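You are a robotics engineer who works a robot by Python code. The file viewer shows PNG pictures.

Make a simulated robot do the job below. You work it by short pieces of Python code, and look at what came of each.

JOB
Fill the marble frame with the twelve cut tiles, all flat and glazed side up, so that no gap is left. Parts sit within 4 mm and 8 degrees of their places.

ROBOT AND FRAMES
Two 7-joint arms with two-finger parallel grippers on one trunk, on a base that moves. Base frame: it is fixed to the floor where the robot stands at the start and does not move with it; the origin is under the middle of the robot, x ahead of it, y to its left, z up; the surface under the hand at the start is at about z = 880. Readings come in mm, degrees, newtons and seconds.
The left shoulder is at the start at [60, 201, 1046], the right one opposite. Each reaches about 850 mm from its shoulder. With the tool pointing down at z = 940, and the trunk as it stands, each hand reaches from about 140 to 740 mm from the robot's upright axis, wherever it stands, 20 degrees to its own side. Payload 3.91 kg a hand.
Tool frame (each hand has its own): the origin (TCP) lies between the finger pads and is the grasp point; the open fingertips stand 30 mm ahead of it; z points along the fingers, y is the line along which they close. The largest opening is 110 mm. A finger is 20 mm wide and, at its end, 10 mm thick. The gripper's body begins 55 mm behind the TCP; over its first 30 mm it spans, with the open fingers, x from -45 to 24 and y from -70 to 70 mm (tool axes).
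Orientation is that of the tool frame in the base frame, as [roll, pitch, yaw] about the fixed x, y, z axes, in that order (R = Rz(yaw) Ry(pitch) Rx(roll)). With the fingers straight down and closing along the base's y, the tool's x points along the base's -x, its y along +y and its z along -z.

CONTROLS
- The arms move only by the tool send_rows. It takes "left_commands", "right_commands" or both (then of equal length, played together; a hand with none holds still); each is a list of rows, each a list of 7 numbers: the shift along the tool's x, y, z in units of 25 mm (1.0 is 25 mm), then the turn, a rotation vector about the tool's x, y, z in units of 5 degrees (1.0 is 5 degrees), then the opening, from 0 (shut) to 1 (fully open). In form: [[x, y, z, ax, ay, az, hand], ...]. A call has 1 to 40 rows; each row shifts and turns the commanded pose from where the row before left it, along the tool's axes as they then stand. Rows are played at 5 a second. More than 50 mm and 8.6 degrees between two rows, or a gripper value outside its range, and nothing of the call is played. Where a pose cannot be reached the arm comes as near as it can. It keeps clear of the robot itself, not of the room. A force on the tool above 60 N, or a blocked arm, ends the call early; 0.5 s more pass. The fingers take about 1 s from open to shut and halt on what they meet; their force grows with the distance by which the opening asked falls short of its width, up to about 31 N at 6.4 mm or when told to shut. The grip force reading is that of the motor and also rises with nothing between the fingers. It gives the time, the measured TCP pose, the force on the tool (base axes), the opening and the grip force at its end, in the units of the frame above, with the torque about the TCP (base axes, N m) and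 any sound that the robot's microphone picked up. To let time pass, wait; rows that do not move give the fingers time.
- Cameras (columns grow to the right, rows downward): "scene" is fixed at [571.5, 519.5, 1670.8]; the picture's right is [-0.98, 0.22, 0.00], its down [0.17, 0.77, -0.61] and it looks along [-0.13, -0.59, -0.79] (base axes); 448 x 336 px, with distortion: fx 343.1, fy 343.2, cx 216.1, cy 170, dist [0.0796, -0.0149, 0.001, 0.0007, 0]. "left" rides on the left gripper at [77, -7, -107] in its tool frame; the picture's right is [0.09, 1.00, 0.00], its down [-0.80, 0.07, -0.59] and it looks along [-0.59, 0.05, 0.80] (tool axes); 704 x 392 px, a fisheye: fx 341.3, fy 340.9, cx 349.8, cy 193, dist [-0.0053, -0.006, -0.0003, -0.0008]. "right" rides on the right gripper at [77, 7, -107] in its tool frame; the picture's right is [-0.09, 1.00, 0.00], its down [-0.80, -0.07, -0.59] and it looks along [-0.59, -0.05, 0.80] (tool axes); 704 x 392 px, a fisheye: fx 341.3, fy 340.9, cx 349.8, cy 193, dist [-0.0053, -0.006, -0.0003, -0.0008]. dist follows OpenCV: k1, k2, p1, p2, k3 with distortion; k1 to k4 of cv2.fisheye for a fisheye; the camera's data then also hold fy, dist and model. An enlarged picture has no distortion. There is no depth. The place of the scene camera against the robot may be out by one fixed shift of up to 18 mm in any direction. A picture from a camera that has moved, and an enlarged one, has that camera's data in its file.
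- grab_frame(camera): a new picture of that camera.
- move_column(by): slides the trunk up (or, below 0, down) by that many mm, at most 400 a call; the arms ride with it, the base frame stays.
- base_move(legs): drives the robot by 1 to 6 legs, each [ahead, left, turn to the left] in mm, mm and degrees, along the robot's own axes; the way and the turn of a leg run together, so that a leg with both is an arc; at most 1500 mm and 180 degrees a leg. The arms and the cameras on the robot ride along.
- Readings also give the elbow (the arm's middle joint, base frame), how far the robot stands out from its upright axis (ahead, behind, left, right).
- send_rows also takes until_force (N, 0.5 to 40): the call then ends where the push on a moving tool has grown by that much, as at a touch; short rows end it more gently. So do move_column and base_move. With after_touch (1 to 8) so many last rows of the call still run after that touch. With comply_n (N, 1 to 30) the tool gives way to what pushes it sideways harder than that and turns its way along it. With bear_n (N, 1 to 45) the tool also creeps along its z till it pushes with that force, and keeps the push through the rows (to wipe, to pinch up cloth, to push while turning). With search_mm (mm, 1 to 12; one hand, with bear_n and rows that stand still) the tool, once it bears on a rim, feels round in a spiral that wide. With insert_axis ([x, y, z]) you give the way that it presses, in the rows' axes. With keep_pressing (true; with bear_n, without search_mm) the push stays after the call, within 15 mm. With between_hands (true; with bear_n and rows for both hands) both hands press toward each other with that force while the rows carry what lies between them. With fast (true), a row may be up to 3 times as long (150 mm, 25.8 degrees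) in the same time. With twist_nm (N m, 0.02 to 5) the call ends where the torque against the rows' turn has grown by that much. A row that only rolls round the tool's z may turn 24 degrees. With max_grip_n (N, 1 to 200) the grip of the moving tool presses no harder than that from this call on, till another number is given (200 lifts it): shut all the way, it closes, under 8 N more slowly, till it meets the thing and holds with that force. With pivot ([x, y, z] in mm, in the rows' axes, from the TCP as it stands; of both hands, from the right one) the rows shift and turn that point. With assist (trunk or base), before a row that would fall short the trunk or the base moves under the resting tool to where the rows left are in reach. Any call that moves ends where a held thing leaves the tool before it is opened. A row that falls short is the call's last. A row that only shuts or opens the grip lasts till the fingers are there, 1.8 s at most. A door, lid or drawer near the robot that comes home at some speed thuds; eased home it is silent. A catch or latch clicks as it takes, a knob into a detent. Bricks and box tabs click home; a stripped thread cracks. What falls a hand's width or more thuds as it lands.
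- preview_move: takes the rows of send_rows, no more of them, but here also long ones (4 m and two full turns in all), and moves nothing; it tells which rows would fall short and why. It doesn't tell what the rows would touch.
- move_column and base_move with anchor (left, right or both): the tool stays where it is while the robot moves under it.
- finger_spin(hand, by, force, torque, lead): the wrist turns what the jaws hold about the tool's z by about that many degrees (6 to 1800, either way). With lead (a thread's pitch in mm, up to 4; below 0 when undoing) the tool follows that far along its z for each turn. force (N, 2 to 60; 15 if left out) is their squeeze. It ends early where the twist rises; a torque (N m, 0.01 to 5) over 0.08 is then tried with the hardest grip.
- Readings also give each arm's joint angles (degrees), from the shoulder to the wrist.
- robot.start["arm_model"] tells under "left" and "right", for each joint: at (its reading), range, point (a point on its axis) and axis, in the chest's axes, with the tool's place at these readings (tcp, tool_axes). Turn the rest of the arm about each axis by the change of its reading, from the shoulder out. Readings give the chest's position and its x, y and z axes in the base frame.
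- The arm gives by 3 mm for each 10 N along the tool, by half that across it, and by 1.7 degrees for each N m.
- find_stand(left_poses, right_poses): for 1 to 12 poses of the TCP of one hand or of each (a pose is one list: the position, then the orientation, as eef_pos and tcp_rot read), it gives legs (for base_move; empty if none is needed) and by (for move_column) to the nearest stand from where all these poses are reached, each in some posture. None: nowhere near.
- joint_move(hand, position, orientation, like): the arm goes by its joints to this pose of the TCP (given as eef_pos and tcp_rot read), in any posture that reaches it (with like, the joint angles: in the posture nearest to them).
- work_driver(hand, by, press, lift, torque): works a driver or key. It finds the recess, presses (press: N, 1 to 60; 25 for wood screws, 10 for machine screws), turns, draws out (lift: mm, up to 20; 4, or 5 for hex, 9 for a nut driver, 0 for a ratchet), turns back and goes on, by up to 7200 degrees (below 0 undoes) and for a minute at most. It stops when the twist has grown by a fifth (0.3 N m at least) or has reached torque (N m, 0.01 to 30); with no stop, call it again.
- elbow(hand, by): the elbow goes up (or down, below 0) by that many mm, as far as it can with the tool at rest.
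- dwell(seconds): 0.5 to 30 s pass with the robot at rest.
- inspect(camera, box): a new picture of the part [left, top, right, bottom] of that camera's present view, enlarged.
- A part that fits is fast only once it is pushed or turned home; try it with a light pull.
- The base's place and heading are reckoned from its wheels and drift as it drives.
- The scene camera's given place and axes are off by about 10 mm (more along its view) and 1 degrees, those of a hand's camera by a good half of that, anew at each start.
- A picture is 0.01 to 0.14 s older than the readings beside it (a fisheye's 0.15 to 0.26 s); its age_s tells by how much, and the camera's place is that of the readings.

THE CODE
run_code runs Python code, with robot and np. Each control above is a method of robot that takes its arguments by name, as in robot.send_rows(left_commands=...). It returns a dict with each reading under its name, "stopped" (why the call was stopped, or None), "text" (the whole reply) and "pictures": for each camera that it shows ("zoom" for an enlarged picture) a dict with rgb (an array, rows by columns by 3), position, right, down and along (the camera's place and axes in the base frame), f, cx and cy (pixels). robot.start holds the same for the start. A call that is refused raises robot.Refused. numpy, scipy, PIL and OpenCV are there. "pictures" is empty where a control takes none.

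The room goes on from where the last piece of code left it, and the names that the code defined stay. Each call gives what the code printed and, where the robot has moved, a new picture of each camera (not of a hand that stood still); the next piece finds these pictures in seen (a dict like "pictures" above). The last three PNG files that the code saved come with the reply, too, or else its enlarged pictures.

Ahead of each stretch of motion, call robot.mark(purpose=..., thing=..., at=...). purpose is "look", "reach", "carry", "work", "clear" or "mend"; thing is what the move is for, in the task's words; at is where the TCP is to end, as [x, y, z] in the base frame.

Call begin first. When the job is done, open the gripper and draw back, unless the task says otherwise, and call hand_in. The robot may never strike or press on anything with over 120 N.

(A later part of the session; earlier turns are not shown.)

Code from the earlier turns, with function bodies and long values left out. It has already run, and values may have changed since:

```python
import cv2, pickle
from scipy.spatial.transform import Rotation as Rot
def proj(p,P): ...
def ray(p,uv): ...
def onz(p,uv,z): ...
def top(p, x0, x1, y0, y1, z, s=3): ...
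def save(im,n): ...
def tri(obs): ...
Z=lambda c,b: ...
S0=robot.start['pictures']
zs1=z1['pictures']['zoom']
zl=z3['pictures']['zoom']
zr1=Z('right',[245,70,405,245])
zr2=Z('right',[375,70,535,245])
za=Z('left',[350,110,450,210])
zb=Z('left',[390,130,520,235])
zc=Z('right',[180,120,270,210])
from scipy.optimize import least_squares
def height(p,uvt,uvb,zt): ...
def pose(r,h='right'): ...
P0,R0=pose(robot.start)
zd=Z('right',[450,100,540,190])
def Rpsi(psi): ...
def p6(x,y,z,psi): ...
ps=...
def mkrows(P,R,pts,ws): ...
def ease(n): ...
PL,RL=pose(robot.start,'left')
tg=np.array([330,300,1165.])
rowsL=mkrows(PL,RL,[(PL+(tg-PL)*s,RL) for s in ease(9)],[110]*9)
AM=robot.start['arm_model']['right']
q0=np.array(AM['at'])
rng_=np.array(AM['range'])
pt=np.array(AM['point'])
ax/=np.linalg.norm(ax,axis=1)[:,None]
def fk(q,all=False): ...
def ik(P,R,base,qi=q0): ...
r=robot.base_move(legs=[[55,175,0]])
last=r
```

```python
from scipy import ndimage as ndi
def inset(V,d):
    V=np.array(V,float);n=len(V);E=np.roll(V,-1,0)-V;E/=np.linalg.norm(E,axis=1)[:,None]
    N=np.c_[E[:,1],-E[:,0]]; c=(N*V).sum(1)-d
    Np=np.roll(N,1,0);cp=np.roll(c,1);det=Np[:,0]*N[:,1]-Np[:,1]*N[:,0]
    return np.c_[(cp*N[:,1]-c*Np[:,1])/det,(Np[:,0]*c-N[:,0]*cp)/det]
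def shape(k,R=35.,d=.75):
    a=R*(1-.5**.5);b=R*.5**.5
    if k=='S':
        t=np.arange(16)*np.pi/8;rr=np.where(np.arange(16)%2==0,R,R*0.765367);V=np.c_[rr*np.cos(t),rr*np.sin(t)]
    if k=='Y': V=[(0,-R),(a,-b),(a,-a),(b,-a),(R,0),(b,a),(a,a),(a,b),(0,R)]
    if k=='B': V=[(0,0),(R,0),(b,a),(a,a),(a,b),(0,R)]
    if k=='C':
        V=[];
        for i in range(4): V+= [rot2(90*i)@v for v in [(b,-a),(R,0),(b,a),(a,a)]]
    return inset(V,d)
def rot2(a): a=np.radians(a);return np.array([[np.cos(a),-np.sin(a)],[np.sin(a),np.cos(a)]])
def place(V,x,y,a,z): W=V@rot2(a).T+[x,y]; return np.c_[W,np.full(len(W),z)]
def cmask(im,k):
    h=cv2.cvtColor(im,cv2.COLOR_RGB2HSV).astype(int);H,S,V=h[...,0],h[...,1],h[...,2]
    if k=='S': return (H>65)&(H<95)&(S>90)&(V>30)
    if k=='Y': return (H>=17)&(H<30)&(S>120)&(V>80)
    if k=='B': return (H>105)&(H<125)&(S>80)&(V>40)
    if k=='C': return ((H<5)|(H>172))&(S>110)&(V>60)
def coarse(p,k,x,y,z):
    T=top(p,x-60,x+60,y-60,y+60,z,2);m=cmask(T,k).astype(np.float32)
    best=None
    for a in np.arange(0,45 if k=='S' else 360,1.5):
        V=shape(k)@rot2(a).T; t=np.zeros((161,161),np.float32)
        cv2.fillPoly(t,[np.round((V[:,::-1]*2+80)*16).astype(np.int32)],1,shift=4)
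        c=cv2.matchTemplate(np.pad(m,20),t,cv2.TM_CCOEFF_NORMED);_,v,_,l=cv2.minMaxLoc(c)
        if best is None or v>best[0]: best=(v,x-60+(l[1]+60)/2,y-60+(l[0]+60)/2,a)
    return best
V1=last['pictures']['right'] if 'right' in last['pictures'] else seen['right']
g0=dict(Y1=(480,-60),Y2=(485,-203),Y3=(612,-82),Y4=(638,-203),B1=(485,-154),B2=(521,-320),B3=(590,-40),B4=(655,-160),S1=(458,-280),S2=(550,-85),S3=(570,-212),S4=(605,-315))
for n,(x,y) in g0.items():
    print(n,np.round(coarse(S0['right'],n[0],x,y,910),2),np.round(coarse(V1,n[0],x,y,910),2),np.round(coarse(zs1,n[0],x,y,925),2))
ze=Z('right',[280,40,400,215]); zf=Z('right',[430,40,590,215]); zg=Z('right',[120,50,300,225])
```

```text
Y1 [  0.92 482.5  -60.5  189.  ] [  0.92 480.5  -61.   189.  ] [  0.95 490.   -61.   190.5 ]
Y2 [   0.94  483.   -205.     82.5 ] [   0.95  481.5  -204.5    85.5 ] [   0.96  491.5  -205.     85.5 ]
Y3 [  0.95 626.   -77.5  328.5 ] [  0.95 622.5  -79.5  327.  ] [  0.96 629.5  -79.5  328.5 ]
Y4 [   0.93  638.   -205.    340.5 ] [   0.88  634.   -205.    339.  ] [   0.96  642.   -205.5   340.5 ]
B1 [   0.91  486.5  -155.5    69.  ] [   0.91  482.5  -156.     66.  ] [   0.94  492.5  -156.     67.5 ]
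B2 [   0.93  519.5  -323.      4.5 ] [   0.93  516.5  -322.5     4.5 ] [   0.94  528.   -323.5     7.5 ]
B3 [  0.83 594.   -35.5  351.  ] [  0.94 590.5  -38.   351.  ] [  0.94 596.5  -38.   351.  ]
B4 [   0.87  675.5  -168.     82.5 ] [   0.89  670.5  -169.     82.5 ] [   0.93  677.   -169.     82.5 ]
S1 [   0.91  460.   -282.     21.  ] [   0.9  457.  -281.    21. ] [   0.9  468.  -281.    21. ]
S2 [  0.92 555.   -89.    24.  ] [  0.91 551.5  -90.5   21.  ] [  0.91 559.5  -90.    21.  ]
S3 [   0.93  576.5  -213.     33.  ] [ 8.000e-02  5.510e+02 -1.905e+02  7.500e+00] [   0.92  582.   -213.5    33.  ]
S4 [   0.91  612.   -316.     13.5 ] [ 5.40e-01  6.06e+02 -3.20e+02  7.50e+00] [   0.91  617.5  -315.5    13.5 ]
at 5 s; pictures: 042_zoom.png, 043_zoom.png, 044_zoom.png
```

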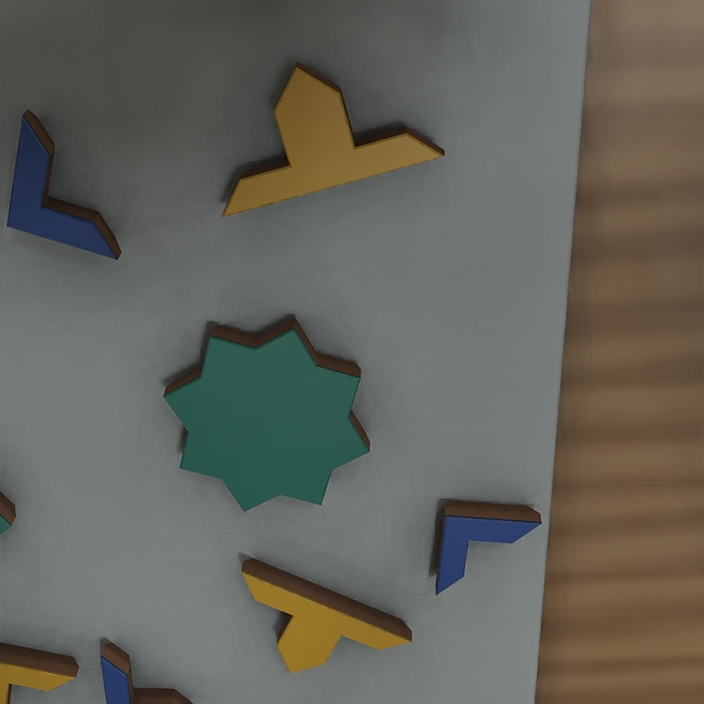

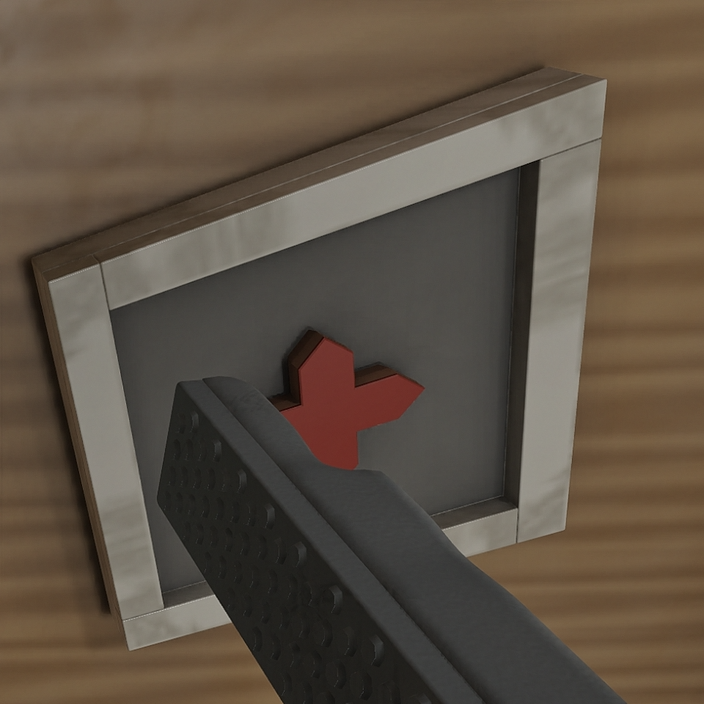

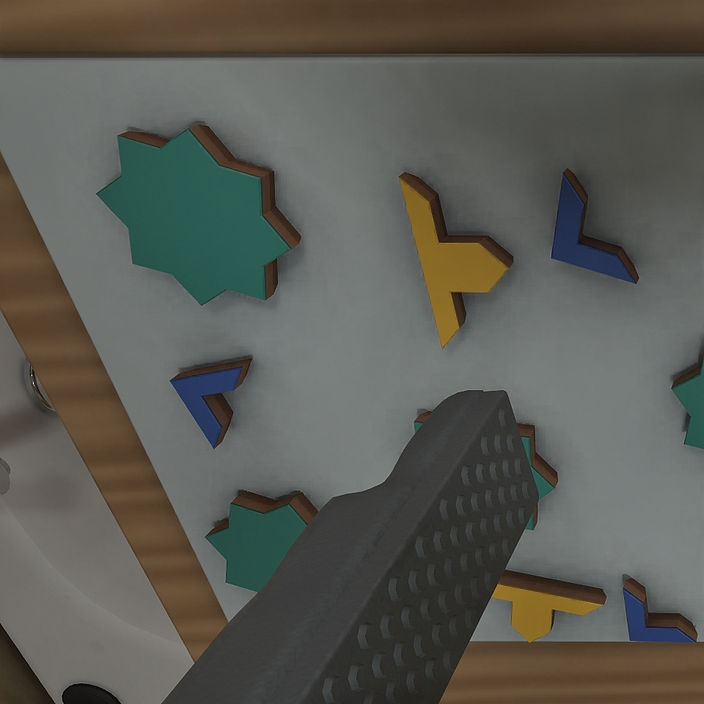

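```python
def camT(p,r):
    P,R=pose(r); C=np.c_[p['right'],p['down'],p['along']]
    return R.T@(p['position']-P),R.T@C
print(camT(S0['right'],robot.start)); print(camT(ze,last))
def edgepts(p,V3,k,srch=1.5,step=1.0,marg=1.2):
    """subpixel colour boundary along polygon V3 (CCW). returns edge idx, uv"""
    im=p['rgb'].astype(np.float32);H,W=im.shape[:2];M=cmask(p['rgb'],k).astype(np.float32) if k in 'SYBC' else None
    I=[];U=[];n=len(V3);s=np.linspace(-srch,srch,61)
    for i in range(n):
        A,B=V3[i],V3[(i+1)%n];L=np.linalg.norm(B-A);e=(B-A)/L;N=np.array([e[1],-e[0],0])
        for t in np.arange(marg,L-marg+1e-6,step):
            uv=proj(p,A+e*t+s[:,None]*N)
            if uv.min()<4 or uv[:,0].max()>W-5 or uv[:,1].max()>H-5: continue
            m=ndi.map_coordinates(M,uv.T[::-1],order=1)>.5
            tr=np.where(m[:-1]&~m[1:])[0]
            if not len(tr): continue
            j=tr[np.argmin(abs(tr-30))]; c=(uv[j]+uv[j+1])/2
            ed=proj(p,A+e*(t+.5))-proj(p,A+e*(t-.5));ed/=np.linalg.norm(ed);nn=np.array([ed[1],-ed[0]])
            if nn@(uv[-1]-uv[0])<0: nn=-nn
            q=np.linspace(-3,3,25)
            pr=np.mean([np.stack([ndi.map_coordinates(im[...,ch],(c+q[:,None]*nn+o*ed).T[::-1],order=1) for ch in range(3)],1) for o in (-1,0,1)],0)
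            f={'S':pr[:,1]-pr[:,0],'Y':pr[:,1]-pr[:,2],'B':pr[:,2]-pr[:,1],'C':pr[:,0]-pr[:,1]}[k]
            a,b=f[:3].mean(),f[-3:].mean()
            if a-b<12: continue
            off=-3+6*np.clip((f-b)/(a-b),0,1).mean()
            if abs(off)>1.8: continue
            I.append(i);U.append(c+off*nn)
    return np.array(I,int),np.array(U).reshape(-1,2)
def edist(V,I,X):
    E=np.roll(V,-1,0)-V;E=E[:,:2]/np.linalg.norm(E[:,:2],axis=1)[:,None];N=np.c_[E[:,1],-E[:,0]]
    return ((X[:,:2]-V[I,:2])*N[I]).sum(1)
def fit(p,k,x,y,a,z,R=35.,d=.75,free=True,srchs=(3,1.2,.8)):
    par=np.array([x,y,a,R,d])
    for sr in srchs:
        I,U=edgepts(p,place(shape(k,*par[3:]),*par[:3],z),k,sr)
        if len(I)<15: return None
        X=onz(p,U,z)
        w=0.01 if free else 100
        r=least_squares(lambda v:np.r_[edist(place(shape(k,*v[3:]),*v[:3],z),I,X),w*(v[3:]-[R,d])],par,loss='soft_l1',f_scale=.1);par=r.x
    ok=abs(r.fun[:-2])<.4
    return par,r.fun[:-2][ok].std(),I[ok],U[ok]
T0={n:coarse(S0['right'],n[0],x,y,910)[1:] for n,(x,y) in g0.items()}
for pn,p,dx in [('zr1',zr1,0),('zr2',zr2,0),('ze',ze,-3),('zg',zg,-3)]:
    for n,(x,y,a) in T0.items():
        f=fit(p,n[0],x+dx,y,a,910)
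        if f: print(pn,n,f[0].round(2),round(f[1],2),len(f[2]))
c=coarse(zl,'C',558,175,915);print(c);f=fit(za,'C',*c[1:],915);print(f[0],f[1])
Q=onz(zl,np.array([(116,269),(553,183),(559,535),(203,591.)]),915);print(Q.round(1),np.linalg.norm(Q-np.roll(Q,1,0),axis=1),Q.mean(0))
```

```text
(array([  77.81332053,    7.56420173, -107.1       ]), array([[-8.79615163e-02, -8.01224618e-01, -5.91891950e-01],
       [ 9.96155039e-01, -7.07017076e-02, -5.21670336e-02],
       [-1.00000000e-04, -5.94300000e-01,  8.04300000e-01]]))
(array([  75.21061349,    7.63815301, -105.06889281]), array([[-0.08942627, -0.80151809, -0.59129789],
       [ 0.99601822, -0.071099  , -0.05414122],
       [ 0.00134392, -0.59369982,  0.80466922]]))
zr1 Y2 [ 485.24 -204.26   84.5    34.73    0.7 ] 0.05 158
zr1 Y4 [ 6.4066e+02 -2.0389e+02  3.4031e+02  3.4730e+01  5.1000e-01] 0.16 151
zr1 B1 [ 486.67 -154.87   67.32   35.      0.75] 0.02 27
zr1 B2 [ 520.67 -322.62    5.47   34.38    0.57] 0.06 110
zr1 B4 [ 6.7306e+02 -1.6525e+02  8.3510e+01  2.9850e+01 -2.0000e-02] 0.08 56
zr1 S1 [ 461.04 -280.88   22.34   34.89    0.91] 0.09 192
zr1 S3 [ 577.79 -212.12   30.73   34.98    0.78] 0.18 189
zr1 S4 [ 613.15 -315.05   16.54   35.03    0.82] 0.21 184
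zr2 Y1 [484.39 -58.66 189.88  34.77   0.61] 0.06 163
zr2 Y2 [ 485.21 -204.32   84.14   34.78    0.65] 0.04 64
zr2 Y3 [ 6.2915e+02 -7.5960e+01  3.2777e+02  3.5250e+01  6.2000e-01] 0.09 162
zr2 Y4 [ 6.4071e+02 -2.0415e+02  3.4016e+02  3.5230e+01  4.2000e-01] 0.1 67
zr2 B1 [ 486.67 -154.59   67.07   34.58    0.59] 0.04 110
zr2 B3 [595.07 -33.71 350.44  35.62   0.63] 0.09 76
zr2 B4 [ 6.7297e+02 -1.6492e+02  8.3380e+01  2.9050e+01 -1.4000e-01] 0.1 60
zr2 S2 [556.43 -87.52  23.06  35.03   0.71] 0.19 192
zr2 S3 [ 578.1  -212.44   30.97   35.09    0.62] 0.07 63
ze Y1 [481.82 -60.43 189.81  34.6    0.69] 0.04 158
ze Y3 [ 6.2492e+02 -7.8830e+01  3.2760e+02  3.4530e+01  5.4000e-01] 0.1 162
ze Y4 [ 6.3647e+02 -2.0581e+02  3.4047e+02  3.4710e+01  4.7000e-01] 0.07 55
ze B1 [ 483.87 -155.57   66.76   34.73    0.71] 0.05 105
ze B3 [591.2  -36.5  350.1   34.81   0.65] 0.12 109
ze B4 [ 671.76 -168.32   83.15   35.      0.77] 0.03 40
ze S2 [552.98 -89.57  22.77  34.87   0.9 ] 0.09 192
zg Y2 [ 482.35 -204.61   84.16   34.41    0.7 ] 0.06 158
zg Y4 [ 6.3635e+02 -2.0550e+02  3.4022e+02  3.4370e+01  5.2000e-01] 0.12 128
zg B1 [ 483.82 -155.64   66.78   34.77    0.73] 0.06 105
zg B2 [ 5.1753e+02 -3.2220e+02  5.2700e+00  3.3910e+01  4.8000e-01] 0.09 106
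zg B4 [ 6.7205e+02 -1.6850e+02  8.2740e+01  3.5170e+01  6.4000e-01] 0.17 105
zg S1 [ 458.43 -280.4    22.12   34.8     1.03] 0.14 191
zg S2 [552.81 -89.38  22.96  34.94   0.83] 0.03 42
zg S3 [ 573.96 -212.95   30.46   34.88    0.92] 0.11 45
zg S4 [ 609.26 -314.91   16.58   34.97    0.8 ] 0.12 94
(0.9588737487792969, 558.0, 175.5, np.float64(18.0))
[558.01061254 175.69226366  17.11204841  36.31688476   0.69946648] 0.03668518286394532
[[507.7  84.5 915. ]
 [465.7 223.7 915. ]
 [605.1 266.2 915. ]
 [647.1 126.6 915. ]] [145.57003917 145.36030827 145.75457707 145.74623824] [556.41895294 175.27338221 915.        ]
at 5 s; pictures: none, as the robot has not moved
```

```python
Cn=np.c_[[-0.0887,0.9961,0.0],[-0.8012,-0.0713,-0.5941],[-0.5918,-0.0527,0.8044]];Cn=Rot.from_matrix(Cn).as_matrix();cn=np.array([77,7,-107.])
def Cof(p): return np.c_[p['right'],p['down'],p['along']]
def crays(p,U):
    q=dict(p);q.update(position=np.zeros(3),right=np.array([1.,0,0]),down=np.array([0,1.,0]),along=np.array([0,0,1.])); return ray(q,np.array(U,float))
def withpose(p,c,C):
    q=dict(p);q.update(position=c,right=C[:,0],down=C[:,1],along=C[:,2]);return q
def ex(v): return Rot.from_rotvec(v,degrees=True).as_matrix()
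def lg(M): return Rot.from_matrix(M).as_rotvec(degrees=True)
FR=np.r_[crays(zc,[(456,163),(531,414)]),crays(zd,[(235,209),(192,454)])]
FP=np.array([[10,-55,30],[-10,-55,30],[10,55,30],[-10,55,30.]])
def fres(c,C):
    d=FR@C.T;v=FP-c;return (v-d*(v*d).sum(1)[:,None]).ravel()
r=least_squares(lambda v:fres(cn+v,Cn),np.zeros(3));print(r.x,r.fun.reshape(4,3).round(2))
VW=[]
def mkview(r,pics,T,z,dx=0):
    obs=[]
    for p in pics:
        for n,(x,y,a) in T.items():
            f=fit(p,n[0],x+dx,y,a,z)
            if f and len(f[2])>70: obs.append((n,f[2],crays(p,f[3])))
    P,R=pose(r); R2=Cof(pics[0])@Cn.T; P2=pics[0]['position']-R2@cn
    return dict(P=P,R=R,P2=P2,R2=R2,obs=obs)
VW=[mkview(robot.start,[zr1,zr2],T0,910),mkview(last,[ze,zg],T0,910,-3)]
VW[0]['sig']=3.
def hit(c,C,D,z):
    d=D@C.T;return c+d*((z-c[2])/d[:,2])[:,None]
names=list(T0)
def res(v):
    c=cn+v[:3];C=ex(v[3:6])@Cn;z,Rr,d=v[6:9];T=v[9:45].reshape(12,3);out=[fres(c,C)/.4,v[:3]/6,v[3:6]/1,[(Rr-35)/2]]
    for i,w in enumerate(VW):
        u=v[45+6*i:51+6*i];P=(w['P']+w['P2'])/2+u[:3];R=ex(u[3:])@w['R'];s=w.get('sig',.7)
        out+=[u[:3]/[s,s,.7],u[3:]/.12]
        for n,I,D in w['obs']:
            out.append(edist(place(shape(n[0],Rr,d),*T[names.index(n)],z),I,hit(P+R@c,R@C,D,z))/.4)
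    return np.concatenate(out)
v0=np.r_[r.x,0,0,0,910,35,.7,np.array([T0[n] for n in names]).ravel(),np.zeros(12)]
b=least_squares(res,v0);print(b.x[:9].round(2),b.x[45:].round(2),b.fun.std()*.4)
print(np.sqrt(np.diag(np.linalg.inv(b.jac.T@b.jac)))[:9].round(2))
for n,t in zip(names,b.x[9:45].reshape(12,3)): print(n,t.round(1))
print(b.fun[:12].reshape(4,3).round(2)*.4)
```

```text
[-5.57335316 -5.09782107  4.46820173] [[-0.23 -0.22 -0.2 ]
 [-0.67  0.3  -0.28]
 [ 0.76 -0.05  0.38]
 [ 0.14 -0.03  0.1 ]]
[-7.3000e+00 -4.8100e+00  3.4600e+00  3.3000e-01  7.7000e-01 -4.3000e-01
  9.2915e+02  3.2110e+01  5.5000e-01] [ 2.07  9.73  0.03  0.01  0.02  0.01 -0.11 -0.53 -0.03 -0.02  0.01 -0.  ] 0.10502150221106332
[0.39 0.48 0.53 0.09 0.1  0.22 5.77 0.55 0.02]
Y1 [476.7 -65.1 190.3]
Y2 [ 478.7 -200.4   84.9]
Y3 [609.7 -81.2 328.4]
Y4 [ 621.6 -199.3  341.1]
B1 [ 479.6 -154.2   67.5]
B2 [ 512.5 -310.5    5.9]
B3 [578.2 -42.  350.7]
B4 [ 654.1 -164.1   83.6]
S1 [ 456.9 -272.1   22.9]
S2 [543.3 -91.8  23.4]
S3 [ 564.1 -207.2   31.3]
S4 [ 597.7 -302.5   17.2]
[[ 0.248 -0.08   0.08 ]
 [-0.264  0.212 -0.064]
 [ 0.348 -0.052  0.18 ]
 [-0.364 -0.104 -0.176]]
at 5 s; pictures: none, as the robot has not moved
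```

```python
def res(v):
    c=cn+v[:3];C=ex(v[3:6])@Cn;z,Rr,d=v[6:9];T=v[9:45].reshape(12,3);out=[fres(c,C)/.4,v[:3]/6,v[3:6]/1,[(Rr-35)/2]]
    for i,w in enumerate(VW):
        u=v[45+6*i:51+6*i];P=(w['P']+w['P2'])/2+u[:3];R=ex(u[3:])@w['R'];s=w.get('sig',.7)
        out+=[u[:3]/[s,s,.7],u[3:]/.12];cc=P+R@c
        for n,I,D in w['obs']:
            X=hit(cc,R@C,D,z)
            out.append(edist(place(shape(n[0],Rr,d),*T[names.index(n)],z),I,X)/np.linalg.norm(X-cc,axis=1)/.002)
    return np.concatenate(out)
np.set_printoptions(suppress=True,linewidth=160)
b=least_squares(res,v0);print(b.x[:9].round(2),b.x[45:].round(2))
TT=dict(zip(names,b.x[9:45].reshape(12,3)));print(TT['Y1'])
CP=(VW[1]['P']+VW[1]['P2'])/2;CR=ex(lg(VW[1]['R2']@VW[1]['R'].T)/2)@VW[1]['R'];CW=110.
LOG=[]
def send(pts,ws,**kw):
    global CP,CR,CW,last
    r=robot.send_rows(right_commands=mkrows(CP,CR,pts,ws),**kw)
    CP,CR=pts[-1][0].copy(),pts[-1][1].copy();CW=ws[-1];last=r
    P,R=pose(r);LOG.append((CP.copy(),CR.copy(),P,R))
    print('stop',r['stopped'],'cmd',CP.round(1),'err',(P-CP).round(1),lg(R@CR.T).round(2),'F',r['right_contact_force'],'w',r['right_width'],'gf',r['right_gripper_force'],'t',r['clock'])
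    return r
def path(way,S=None,w=None,vmax=35.,amax=7.5,nmin=2,blend=25,wspan=(0,.8),rspan=(0,1)):
    """smooth path through the waypoints (corners rounded), eased in and out"""
    W=[CP]+[np.array(q,float) for q in way];S=CR if S is None else S;w=CW if w is None else w
    D=[W[0]]
    for i in range(1,len(W)-1):
        a,bb,c=W[i-1:i+2];la,lc=np.linalg.norm(bb-a),np.linalg.norm(c-bb)
        A=bb+(a-bb)*min(blend/la,.5);B=bb+(c-bb)*min(blend/lc,.5)
        D+=[(1-t)**2*A+2*t*(1-t)*bb+t*t*B for t in np.linspace(0,1,15)]
    D=np.array(D+[W[-1]]);L=np.r_[0,np.cumsum(np.linalg.norm(np.diff(D,axis=0),axis=1)+1e-9)]
    rv=lg(S@CR.T);n=nmin
    while True:
        s=ease(n);f=np.clip((s-rspan[0])/(rspan[1]-rspan[0]),0,1)
        if np.diff(np.r_[0,s]).max()*L[-1]<=vmax and np.diff(np.r_[0,f]).max()*np.linalg.norm(rv)<=amax: break
        n+=1
    pts=[(np.array([np.interp(t*L[-1],L,D[:,j]) for j in range(3)]),ex(rv*g)@CR) for t,g in zip(s,f)]
    ws=list(CW+(w-CW)*np.clip((s-wspan[0])/(wspan[1]-wspan[0]),0,1))
    return pts,ws
x,y,a=TT['Y1'];G=np.r_[[x,y]+rot2(a)@[22.5,0],985]
robot.mark(purpose='reach',thing='yellow edge tile',at=[G[0],G[1],927])
r=send(*path([G],Rpsi(a-180),40)); print(r['pictures'].keys())
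```

```text
[ -7.23  -4.79   3.5    0.34   0.73  -0.43 907.44  34.2    0.6 ] [-1.03 -0.03  0.01  0.01  0.02  0.    0.06  0.   -0.01 -0.01  0.    0.  ]
[483.48187069 -66.32581297 190.32482627]
stop None cmd [461.3 -70.4 985. ] err [-2.3 -1.3  0.5] [ 0.08  0.12 -0.12] F [-0.6, 0.7, 0.5] w 39.7 gf 0.0 t 7.3
dict_keys([])
at 7 s; pictures: scene, right
```

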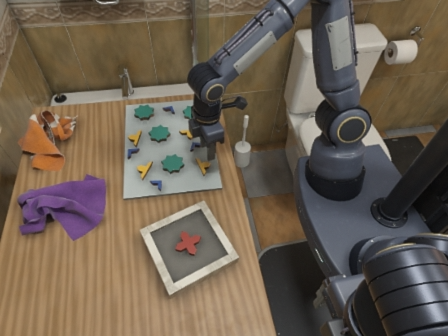

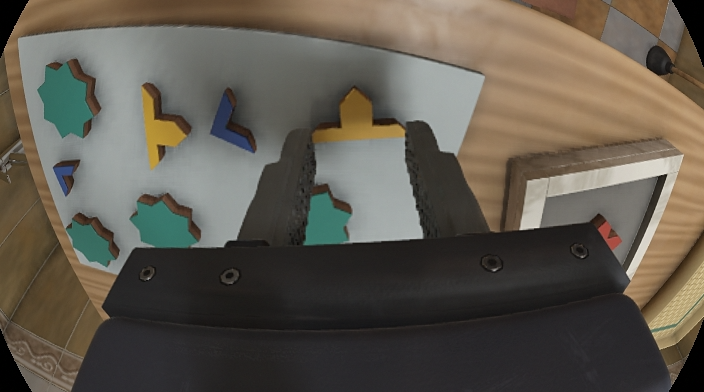

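```python
ct=cn+b.x[:3];Ct=ex(b.x[3:6])@Cn;ZT=b.x[6]
def cal(p,P=None,R=None):
    P=CP if P is None else P;R=CR if R is None else R
    return withpose(p,P+R@ct,R@Ct)
zh=Z('right',[285,70,435,215]);zi=Z('right',[130,60,275,185]);zj=Z('right',[25,45,125,205])
def mkview(r,pics,T,z):
    obs=[];P,R=pose(r); R2=Cof(pics[0])@Cn.T; P2=pics[0]['position']-R2@cn
    for p in pics:
        pc=cal(p,(P+P2)/2,R)
        for n,(x,y,a) in T.items():
            f=fit(pc,n[0],x,y,a,z,srchs=(4,2,1,.8))
            if f and len(f[2])>70: obs.append((n,f[2],crays(p,f[3])));print(n,f[0].round(2),round(f[1],2),len(f[2]))
    return dict(P=P,R=R,P2=P2,R2=R2,obs=obs)
VW.append(mkview(last,[zh,zi,zj],TT,ZT));print(VW[-1]['P'],VW[-1]['P2'],CP)
b=least_squares(res,np.r_[b.x,np.zeros(6)]);print(b.x[:9].round(2),b.x[45:].round(2),b.fun.std())
print(np.sqrt(np.diag(np.linalg.inv(b.jac.T@b.jac)))[:9].round(2))
ct=cn+b.x[:3];Ct=ex(b.x[3:6])@Cn;ZT=b.x[6];TT=dict(zip(names,b.x[9:45].reshape(12,3)));print(TT['Y1'])
def draw(im,p,V,col=(255,0,255),closed=True):
    cv2.polylines(im,[np.round(proj(p,V)*16).astype(np.int32)],closed,col,1,cv2.LINE_AA,shift=4)
def bright(im,g=.6): return (255*(im/255.)**g).astype(np.uint8)
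def drawf(im,p,w):
    q=withpose(p,ct,Ct)
    for s in (-1,1): draw(im,q,np.array([[10,s*w/2,0],[10,s*w/2,30],[-10,s*w/2,30],[-10,s*w/2,0]]),(255,0,0),False)
im=bright(zh['rgb']);drawf(im,zh,39.7);save(im,'a.png')
```

```text
Y1 [482.04 -68.5  190.06  33.88   0.72] 0.1 108
Y2 [ 483.6  -210.26   84.76   33.81    0.68] 0.04 151
B1 [ 484.74 -161.99   67.38   34.29    0.72] 0.04 106
B2 [ 518.83 -325.22    5.74   32.49    0.08] 0.08 82
S1 [ 460.42 -285.2    22.77   34.72    1.15] 0.2 192
[459.  -71.7 985.5] [460.26251481 -70.90082732 985.47127217] [461.3462026  -70.35845458 985.        ]
[ -7.17  -5.05   3.57   0.25   0.7   -0.44 900.8   34.94   0.65] [-2.43 -3.58 -0.35 -0.02 -0.02 -0.08 -0.06 -0.54  0.28 -0.01  0.01 -0.07  0.19  0.73  0.07  0.02  0.03  0.15] 0.1739059607241626
[0.39 0.47 0.53 0.09 0.1  0.22 1.61 0.17 0.02]
[485.52492574 -67.13611198 190.19350459]
at 7 s; pictures: a.png
```

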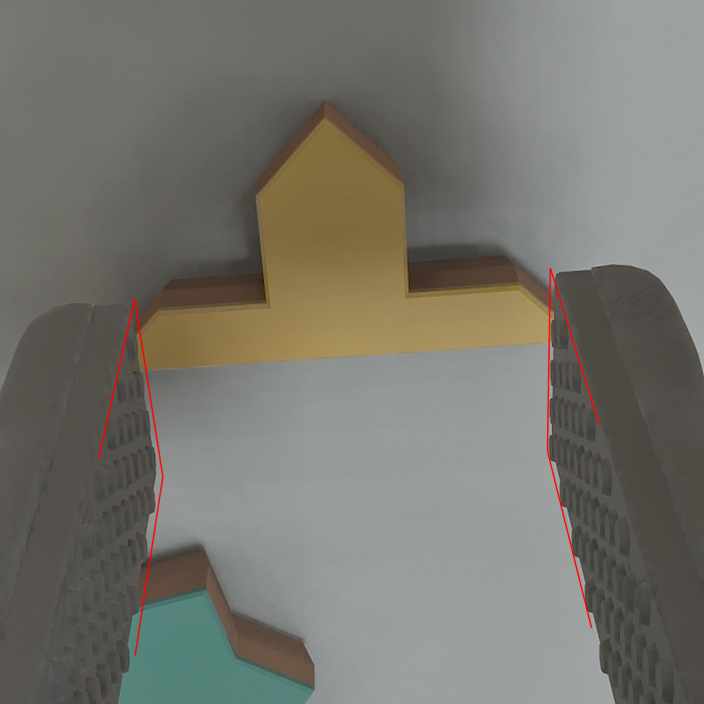

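```python
FR=np.r_[crays(zc,[(456,163),(531,414)]),crays(zd,[(235,209),(192,454)]),crays(zh,[(128,304),(156,478),(557,272),(552,455)])]
FP=np.array([[10,-55.4,30],[-10,-55.4,30],[10,55.4,30],[-10,55.4,30.],[10,-20.4,30],[-10,-20.4,30],[10,20.4,30],[-10,20.4,30.]])
b=least_squares(res,b.x);print(b.x[:9].round(2),b.x[45:].round(2),b.fun[:24].round(2)*.4)
ct=cn+b.x[:3];Ct=ex(b.x[3:6])@Cn;ZT=b.x[6];TT=dict(zip(names,b.x[9:45].reshape(12,3)))
f=fit(cal(zh),'Y',*TT['Y1'],ZT,35,.7,False,(4,2,1,.8));print(f[0],f[1])
x,y,a=f[0][:3];G=np.r_[[x,y]+rot2(a)@[23,0],ZT+23]
r=send(*path([G+[0,0,25],G],Rpsi(a-180),34,vmax=18))
zk=Z('right',[265,90,455,225])
f=fit(cal(zk),'Y',x,y,a,ZT,35,.7,True,(4,2,1,.8));print(f[0],f[1])
im=bright(zk['rgb']);drawf(im,zk,34);draw(im,cal(zk),place(shape('Y',*f[0][3:]),*f[0][:3],ZT));save(im,'a.png')
```

```text
[ -6.61  -5.05   2.9    0.25   0.7   -0.47 901.45  34.95   0.65] [-2.36 -3.66 -0.34 -0.01 -0.02 -0.08 -0.07 -0.59  0.27 -0.01  0.01 -0.07  0.2   0.79  0.06  0.02  0.03  0.15] [ 0.056 -0.18  -0.052 -0.36   0.1   -0.172  0.14   0.024  0.052 -0.464 -0.036 -0.264  0.22   0.192  0.132 -0.016  0.208  0.028  0.148 -0.236  0.1    0.292
 -0.08   0.188]
[486.48358851 -67.14969889 190.21985118  34.99994626   0.70025063] 0.09755193859278044
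stop None cmd [463.8 -71.2 924.5] err [-0.2 -0.5  1.9] [-0.04  0.2   0.08] F [0.0, 0.5, -0.7] w 34.4 gf 0.1 t 8.9
Traceback (most recent call last):
  File "code15", line 10, in <module>
    f=fit(cal(zk),'Y',x,y,a,ZT,35,.7,True,(4,2,1,.8));print(f[0],f[1])
                                                            ~^^^
TypeError: 'NoneType' object is not subscriptable
at 9 s; pictures: scene, right, 051_zoom.png
```

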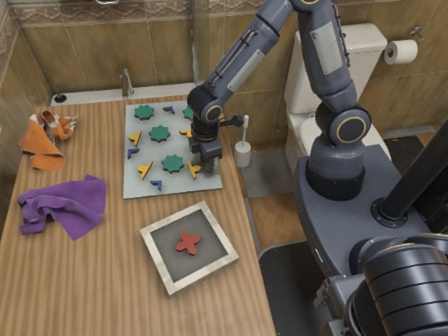

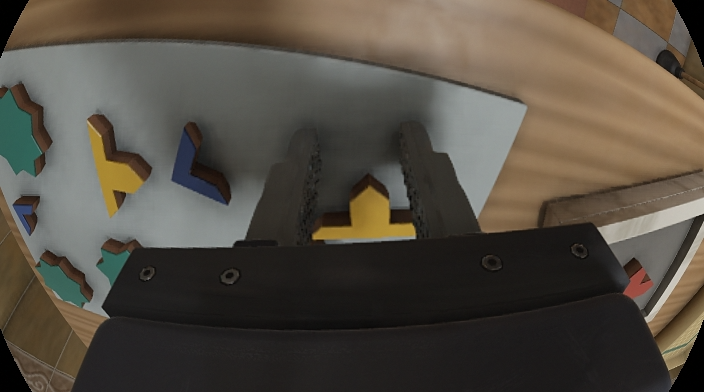

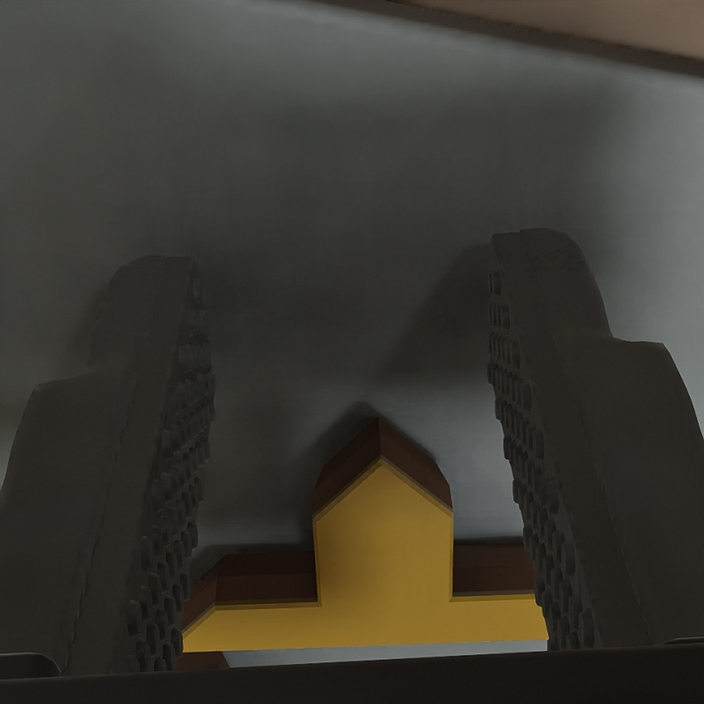

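```python
print(last['text'])
p=cal(seen['right'])
for n in ['B1','Y2','S1']:
    f=fit(p,n[0],*TT[n],ZT,35,.7,True,(4,2,1.5));print(n,f[0].round(1),TT[n].round(1))
c=coarse(cal(zk),'Y',500,-65,ZT);print(c)
f=fit(cal(zk),'Y',*c[1:],ZT,35,.7,True,(4,2,1,.8));print(f[0],f[1])
zs=Z('scene',[160,125,240,200])
zt=Z('right',[280,150,450,260])
```

```text
clock: 8.9
left_eef_pos: [384.0, 467.7, 1165.2]
left_tcp_rot: [180.0, -0.2, 179.9]
left_contact_force: [0.0, 0.1, -0.4]
left_torque: [-0.03, 0.0, 0.01]
left_width: 110.1
left_gripper_force: 0.1
left_joint angles: [-23.5, -7.6, -16.4, 96.7, -22.1, 93.1, 6.5]
left_elbow: [69.9, 501.1, 1353.8]
right_eef_pos: [463.6, -71.7, 926.4]
right_tcp_rot: [180.0, -0.2, -169.7]
right_contact_force: [0.0, 0.5, -0.7]
right_torque: [0.0, -0.02, 0.02]
right_width: 34.4
right_gripper_force: 0.1
right_joint angles: [7.0, 22.3, 7.0, 112.3, -30.4, 49.7, 9.8]
right_elbow: [243.0, -152.4, 1335.2]
right joints allow a turn about the tool's z of: [240.0, -210.0]
trunk travel left (down, up): [-490.0, 100.0]
robot x, y, heading: [48.6, 169.7, 0.1]
stands out: [465.0, 287.0, 399.0, 391.0]
chest position: [54.3, 170.9, 1044.8]
chest axes: [[1.0, -0.0025, -0.0012], [0.0025, 1.0, -0.0001], [0.0012, 0.0001, 1.0]]
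B1 [ 487.  -163.9   66.5   35.7    1. ] [ 488.  -163.8   67.5]
Y2 [ 485.6 -212.4   84.7   34.     0.4] [ 487.  -213.9   84.9]
S1 [ 462.  -288.6   21.8   34.9    0.8] [ 463.2 -291.4   22.9]
(0.9178244471549988, 513.5, -60.0, np.float64(189.0))
[513.22771166 -59.8813359  188.61208179  34.18031802   0.62769032] 0.12866896307122813
at 9 s; pictures: 053_zoom.png, 054_zoom.png
```

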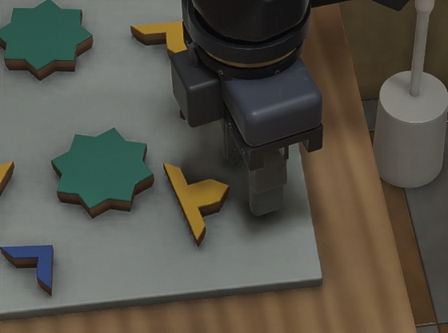

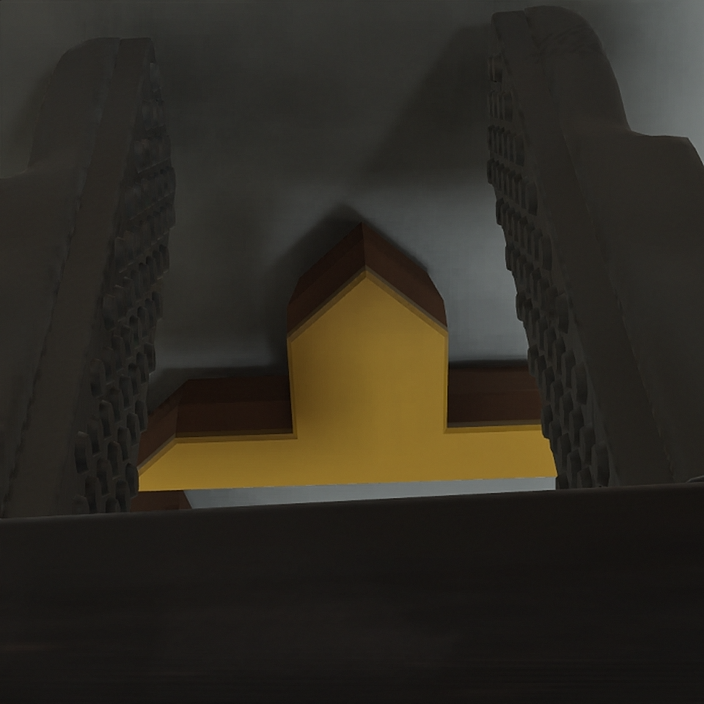

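```python
zu=Z('right',[70,100,245,230]);zv=Z('right',[0,70,70,200])
Tq={n:TT[n] for n in ['B1','Y2','S1']}
VW.append(mkview(last,[zu,zv],Tq,ZT));print(VW[-1]['P'],VW[-1]['P2'],CP)
b=least_squares(res,np.r_[b.x,np.zeros(6)]);print(b.x[:9].round(2),b.x[45:].round(2),b.fun.std())
for i,w in enumerate(VW):
    u=b.x[45+6*i:51+6*i];print(((w['P']+w['P2'])/2+u[:3]).round(2),lg(ex(u[3:])@w['R']@Rpsi(0).T).round(2),lg(w['R']@Rpsi(0).T).round(2),lg(w['R2']@Rpsi(0).T).round(2))
print([ (l[0].round(1),lg(l[1]@Rpsi(0).T).round(2)) for l in LOG]); print(b.x[9:12])
save(bright(zt['rgb'],.45),'a.png');save(bright(zu['rgb']),'b.png')
```

```text
B1 [ 488.23 -164.28   67.36   35.82    0.91] 0.05 90
Y2 [ 486.98 -213.9    84.9    34.75    0.66] 0.04 151
S1 [ 463.1  -290.84   22.1    35.13    0.54] 0.19 97
[463.6 -71.7 926.4] [463.44442695 -70.66052701 925.25003973] [463.84850203 -71.23049051 924.45408997]
[ -6.83  -5.36   2.79   0.15   0.79  -0.52 900.06  35.13   0.67] [-2.36 -4.58 -0.48 -0.05 -0.12 -0.11  0.19 -0.79  0.55 -0.05 -0.06 -0.11  0.36  0.59 -0.4   0.   -0.08  0.12 -0.42  0.45  0.32  0.07  0.29  0.1 ] 0.2095778015401946
[ 390.74 -215.97 1162.58] [-0.05 -0.12 -0.21] [-0.   0.  -0.1] [ 0.   -0.01 -0.06]
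[ 446.55  -40.87 1163.87] [-0.05  0.04 -0.31] [ 0.   0.1 -0.2] [-0.07  0.13 -0.24]
[459.99 -70.71 985.09] [ 0.09  0.03 10.32] [ 0.09  0.11 10.2 ] [ 0.02  0.03 10.29]
[463.1  -70.73 926.15] [ 0.08  0.48 10.4 ] [-0.02  0.2  10.3 ] [-0.04  0.19 10.49]
[(array([461.3, -70.4, 985. ]), array([-0.  ,  0.  , 10.32])), (array([463.8, -71.2, 924.5]), array([ 0.  ,  0.  , 10.22]))]
[485.66536099 -67.24041291 190.21353959]
at 9 s; pictures: a.png, b.png
```

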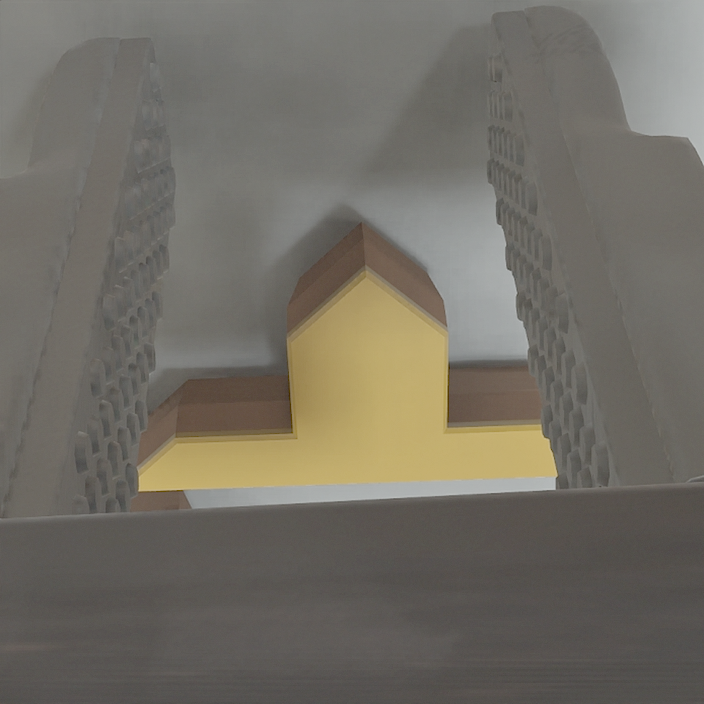

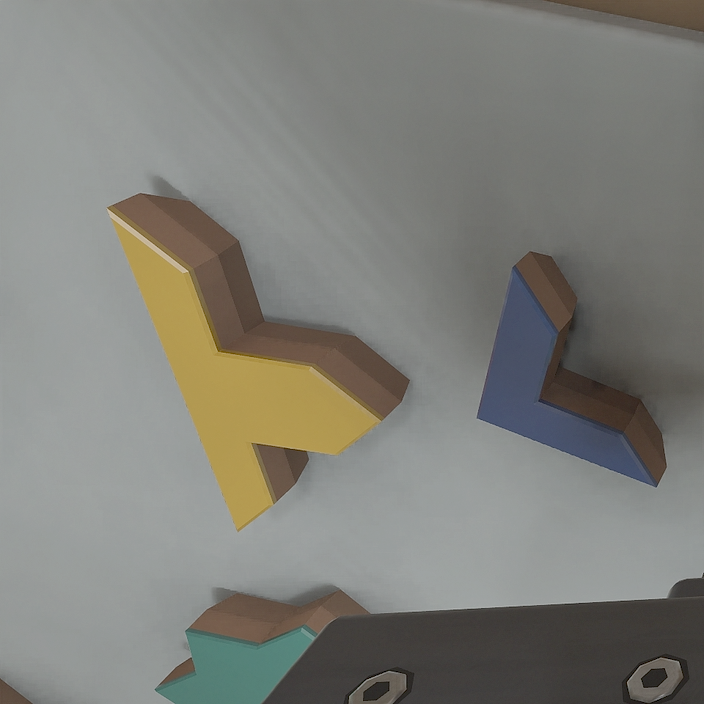

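```python
PLs,RLs=pose(robot.start,'left')
for sx,uv in ((10,(527,173)),(-10,(459,358))):
    X=onz(zb,np.array(uv,float),PLs[2]-30);print('left finger',RLs.T@(X-PLs))
ct=cn+b.x[:3];Ct=ex(b.x[3:6])@Cn;ZT=b.x[6];TT=dict(zip(names,b.x[9:45].reshape(12,3)))
def fitz(p,k,x,y,a,z,R=35.,d=.7,srchs=(4,2,1,.8),wz=.01):
    par=np.array([x,y,a,z,d])
    for i,sr in enumerate(srchs):
        I,U=edgepts(p,place(shape(k,R,par[4]),*par[:4]),k,sr)
        if len(I)<15: return None
        r=least_squares(lambda v:np.r_[edist(place(shape(k,R,v[4]),*v[:4]),I,onz(p,U,v[3])),(wz if i else 3)*(v[3]-z),10*(v[4]-d)],par,loss='soft_l1',f_scale=.1);par=r.x
    ok=abs(r.fun[:-2])<.4
    return par,r.fun[:-2][ok].std(),I[ok],U[ok]
f=fitz(cal(zt),'Y',513,-60,188.6,ZT);print(f[0],f[1])
f=fit(cal(zt),'Y',513,-60,188.6,ZT-1.5,35,.7,False);print(f[0],f[1])
x,y,a=f[0][:3];G=np.r_[[x,y]+rot2(a)@[23,0],CP[2]-1]
robot.mark(purpose='mend',thing='yellow edge tile that slid away',at=list(G))
r=send(*path([G],Rpsi(a-180),34,vmax=6))
zt=Z('right',[280,90,450,225])
f=fitz(cal(zt),'Y',x,y,a,ZT-1.5);print(f[0],f[1])
f=fit(cal(zt),'Y',x,y,a,ZT-1.5,35,.7,False);print(f[0],f[1])
im=bright(zt['rgb']);drawf(im,zt,34);draw(im,cal(zt),place(shape('Y',*f[0][3:]),*f[0][:3],ZT-1.5));save(im,'a.png')
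```

```text
left finger [ 8.53839876 66.75126564 30.01494802]
left finger [-12.69405158  67.29349317  29.97789037]
[515.72035453 -59.4567641  188.57216687 898.73234621   0.68460805] 0.08867612945420064
[515.87579139 -59.39357141 188.56200218  35.0000237    0.69980517] 0.14642431109111517
stop None cmd [493.1 -62.8 923.5] err [-2.6 -0.8  1.5] [-0.03  0.2  -0.16] F [0.1, -0.2, -0.4] w 34.4 gf 0.0 t 10.9
[515.10347127 -54.13635651 188.58086379 899.72863923   0.7       ] 0.03219405729921801
Traceback (most recent call last):
  File "code18", line 21, in <module>
    f=fit(cal(zt),'Y',x,y,a,ZT-1.5,35,.7,False);print(f[0],f[1])
                                                      ~^^^
TypeError: 'NoneType' object is not subscriptable
at 11 s; pictures: scene, right, 058_zoom.png
```

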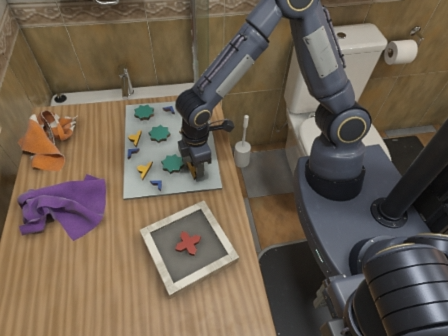

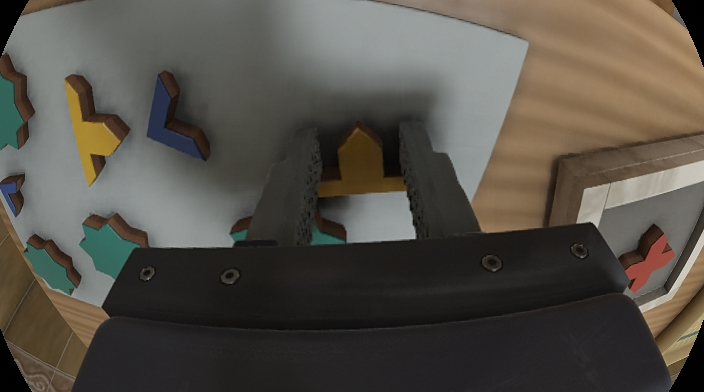

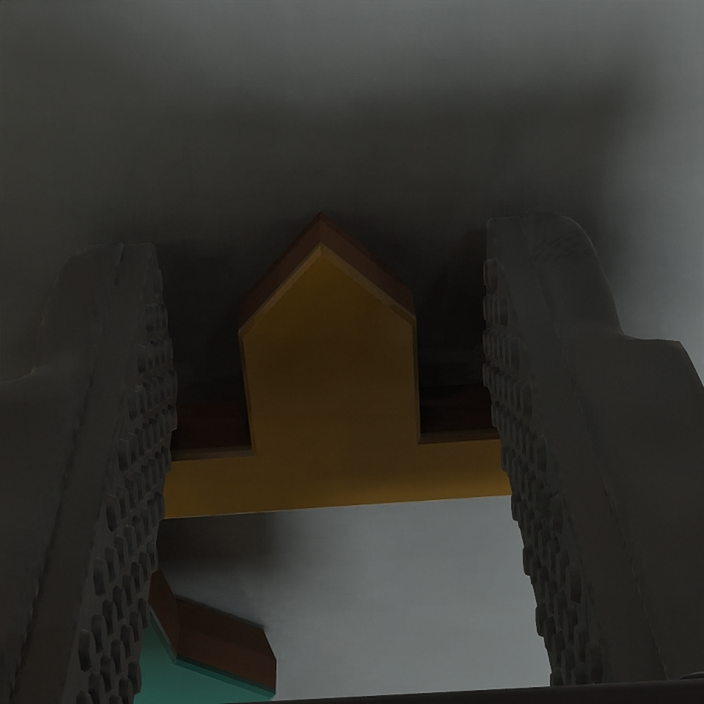

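```python
def cfeat(im,k):
    s=im.sum(-1)+6;R,G,B=im[...,0],im[...,1],im[...,2]
    return {'S':(G-R)/s-.09,'Y':(G-B)/s-.175,'B':(B-G)/s-.09,'C':(R-G-1.5*(G-B))/s-.14}[k]
def cmask(im,k): return cfeat(cv2.GaussianBlur(im.astype(np.float32),(0,0),.8),k)>0
def edgepts(p,V3,k,srch=1.5,step=1.0,marg=1.2):
    im=p['rgb'].astype(np.float32);H,W=im.shape[:2];M=cmask(p['rgb'],k).astype(np.float32)
    F={'S':im[...,1]-im[...,0],'Y':im[...,1]-im[...,2],'B':im[...,2]-im[...,1],'C':im[...,0]-2*im[...,1]+im[...,2]}[k]
    I=[];U=[];n=len(V3);s=np.linspace(-srch,srch,61);q=np.linspace(-3,3,25)
    for i in range(n):
        A,B=V3[i],V3[(i+1)%n];L=np.linalg.norm(B-A);e=(B-A)/L;N=np.array([e[1],-e[0],0])
        if (A-p['position'])@p['along']<10: continue
        for t in np.arange(marg,L-marg+1e-6,step):
            uv=proj(p,A+e*t+s[:,None]*N)
            if uv.min()<4 or uv[:,0].max()>W-5 or uv[:,1].max()>H-5: continue
            m=ndi.map_coordinates(M,uv.T[::-1],order=1)>.5
            tr=np.where(m[:-1]&~m[1:])[0]
            if not len(tr): continue
            j=tr[np.argmin(abs(tr-30))]; c=(uv[j]+uv[j+1])/2
            ed=proj(p,A+e*(t+.5))-proj(p,A+e*(t-.5));ed/=np.linalg.norm(ed);nn=np.array([ed[1],-ed[0]])
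            if nn@(uv[-1]-uv[0])<0: nn=-nn
            f=np.mean([ndi.map_coordinates(F,(c+q[:,None]*nn+o*ed).T[::-1],order=1) for o in (-1,0,1)],0)
            a,b=f[:3].mean(),f[-3:].mean()
            if a-b<6: continue
            off=-3+6*np.clip((f-b)/(a-b),0,1).mean()
            if abs(off)>2: continue
            I.append(i);U.append(c+off*nn)
    I,U=np.array(I,int),np.array(U).reshape(-1,2)
    if len(I) and p.get('w') is not None:
        ok=~fmask(p,p['w'])[U[:,1].round().astype(int),U[:,0].round().astype(int)];I,U=I[ok],U[ok]
    return I,U
def fmask(p,w):
    q=withpose(p,ct,Ct);m=np.zeros(p['rgb'].shape[:2],np.uint8)
    for s in (-1,1):
        for z0,z1,t in ((-40,30.3,11),(-40,8,16)):
            P=np.array([[x,s*y,z] for x in (-10.6,10.6) for y in (w/2-.5,w/2+t) for z in np.linspace(z0,z1,5)])
            cv2.fillConvexPoly(m,cv2.convexHull(np.clip(proj(q,P),-2e4,2e4).round().astype(np.int32)),1)
    return m>0
def cal(p,P=None,R=None,w=None):
    P=CP if P is None else P;R=CR if R is None else R
    q=withpose(p,P+R@ct,R@Ct);q['w']=last['right_width'] if w is None else w;return q
f=fitz(cal(zt),'Y',x,y,a,ZT-1.5);print(f[0],f[1],len(f[2]))
f=fit(cal(zt),'Y',x,y,a,ZT-1.5,35,.7,False);print(f[0],f[1])
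print(CR.T@(np.r_[f[0][:2],ZT-1.5]-CP))
im=bright(zt['rgb']);drawf(im,zt,34);draw(im,cal(zt),place(shape('Y',*f[0][3:]),*f[0][:3],ZT-1.5))
for u in f[3]: cv2.circle(im,tuple(u.round().astype(int).tolist()),1,(0,255,255))
save(im,'a.png')
```

```text
[513.80437793 -59.73015161 188.82915445 903.44978324   1.20427822] 0.10054206416452756 79
[516.80567838 -59.35853275 188.68412983  34.99996022   0.70020255] 0.1295968169874847
[-23.92474026  -0.10379302  24.89049581]
at 11 s; pictures: a.png
```

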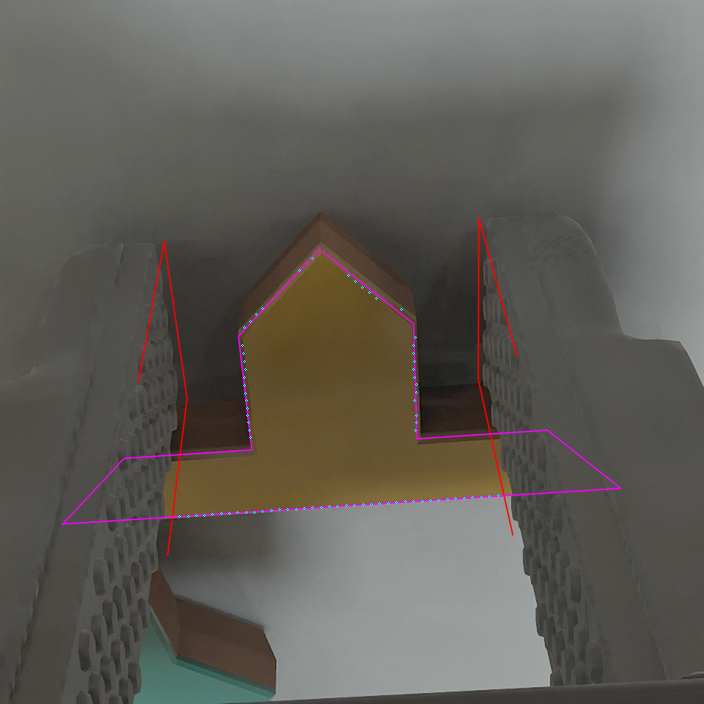

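```python
robot.mark(purpose='reach',thing='yellow edge tile',at=list(CP))
r=send([(CP,CR)],[0],max_grip_n=14)
w=VW[1];u=b.x[51:57];pf=cal(zf,(w['P']+w['P2'])/2+u[:3],ex(u[3:])@w['R'],110)
UV=np.array([(108,310),(540,159),(518,507),(163,608.)]);SQ=np.array([(-1,-1),(-1,1),(1,1),(1,-1.)])
r=least_squares(lambda v:(proj(pf,place(SQ*70.75,*v))-UV).ravel(),[560,170,17,915]);print(r.x,r.fun.round(1));FRM=r.x
c=coarse(pf,'C',*FRM[:2],FRM[3]+2);f=fitz(pf,'C',*FRM[:3],FRM[3]+2,wz=3);print(c,f[0],f[1])
zt=Z('right',[300,100,420,215])
f=fit(cal(zt),'Y',x,y,a,ZT-1.5,35,.7,False);print(f[0],f[1]);print(CR.T@(np.r_[f[0][:2],ZT-1.5]-CP))
im=bright(zt['rgb']);drawf(im,zt,last['right_width']);draw(im,cal(zt),place(shape('Y',*f[0][3:]),*f[0][:3],ZT-1.5));save(im,'a.png')
zw=Z('right',[540,120,703,330]);im=bright(zw['rgb']);draw(im,cal(zw),place(SQ*70.75,*FRM));draw(im,cal(zw),place(shape('C'),*FRM[:3],FRM[3]+2));save(im,'b.png')
```

```text
stop None cmd [493.1 -62.8 923.5] err [-1.1  0.9  0.7] [-0.01  0.1  -0.16] F [-0.2, 0.8, -0.4] w 18.3 gf 15.3 t 12.6
[556.55851556 162.37823527  16.16468206 909.5005143 ] [ 0.5 -0.4 -0.6 -0.7 -0.4  0.7  0.6  0.6]
(0.8035147190093994, np.float64(556.5585155590354), np.float64(162.8782352675631), np.float64(16.5)) [556.90513102 162.7224644   16.26862314 911.5108893    0.53173134] 0.08210851808798814
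[516.23899552 -59.41642723 188.23934808  34.9999869    0.70003164] 0.05187479264305156
[-23.35575358  -0.07667478  24.89049581]
at 13 s; pictures: scene, right, a.png, b.png
```

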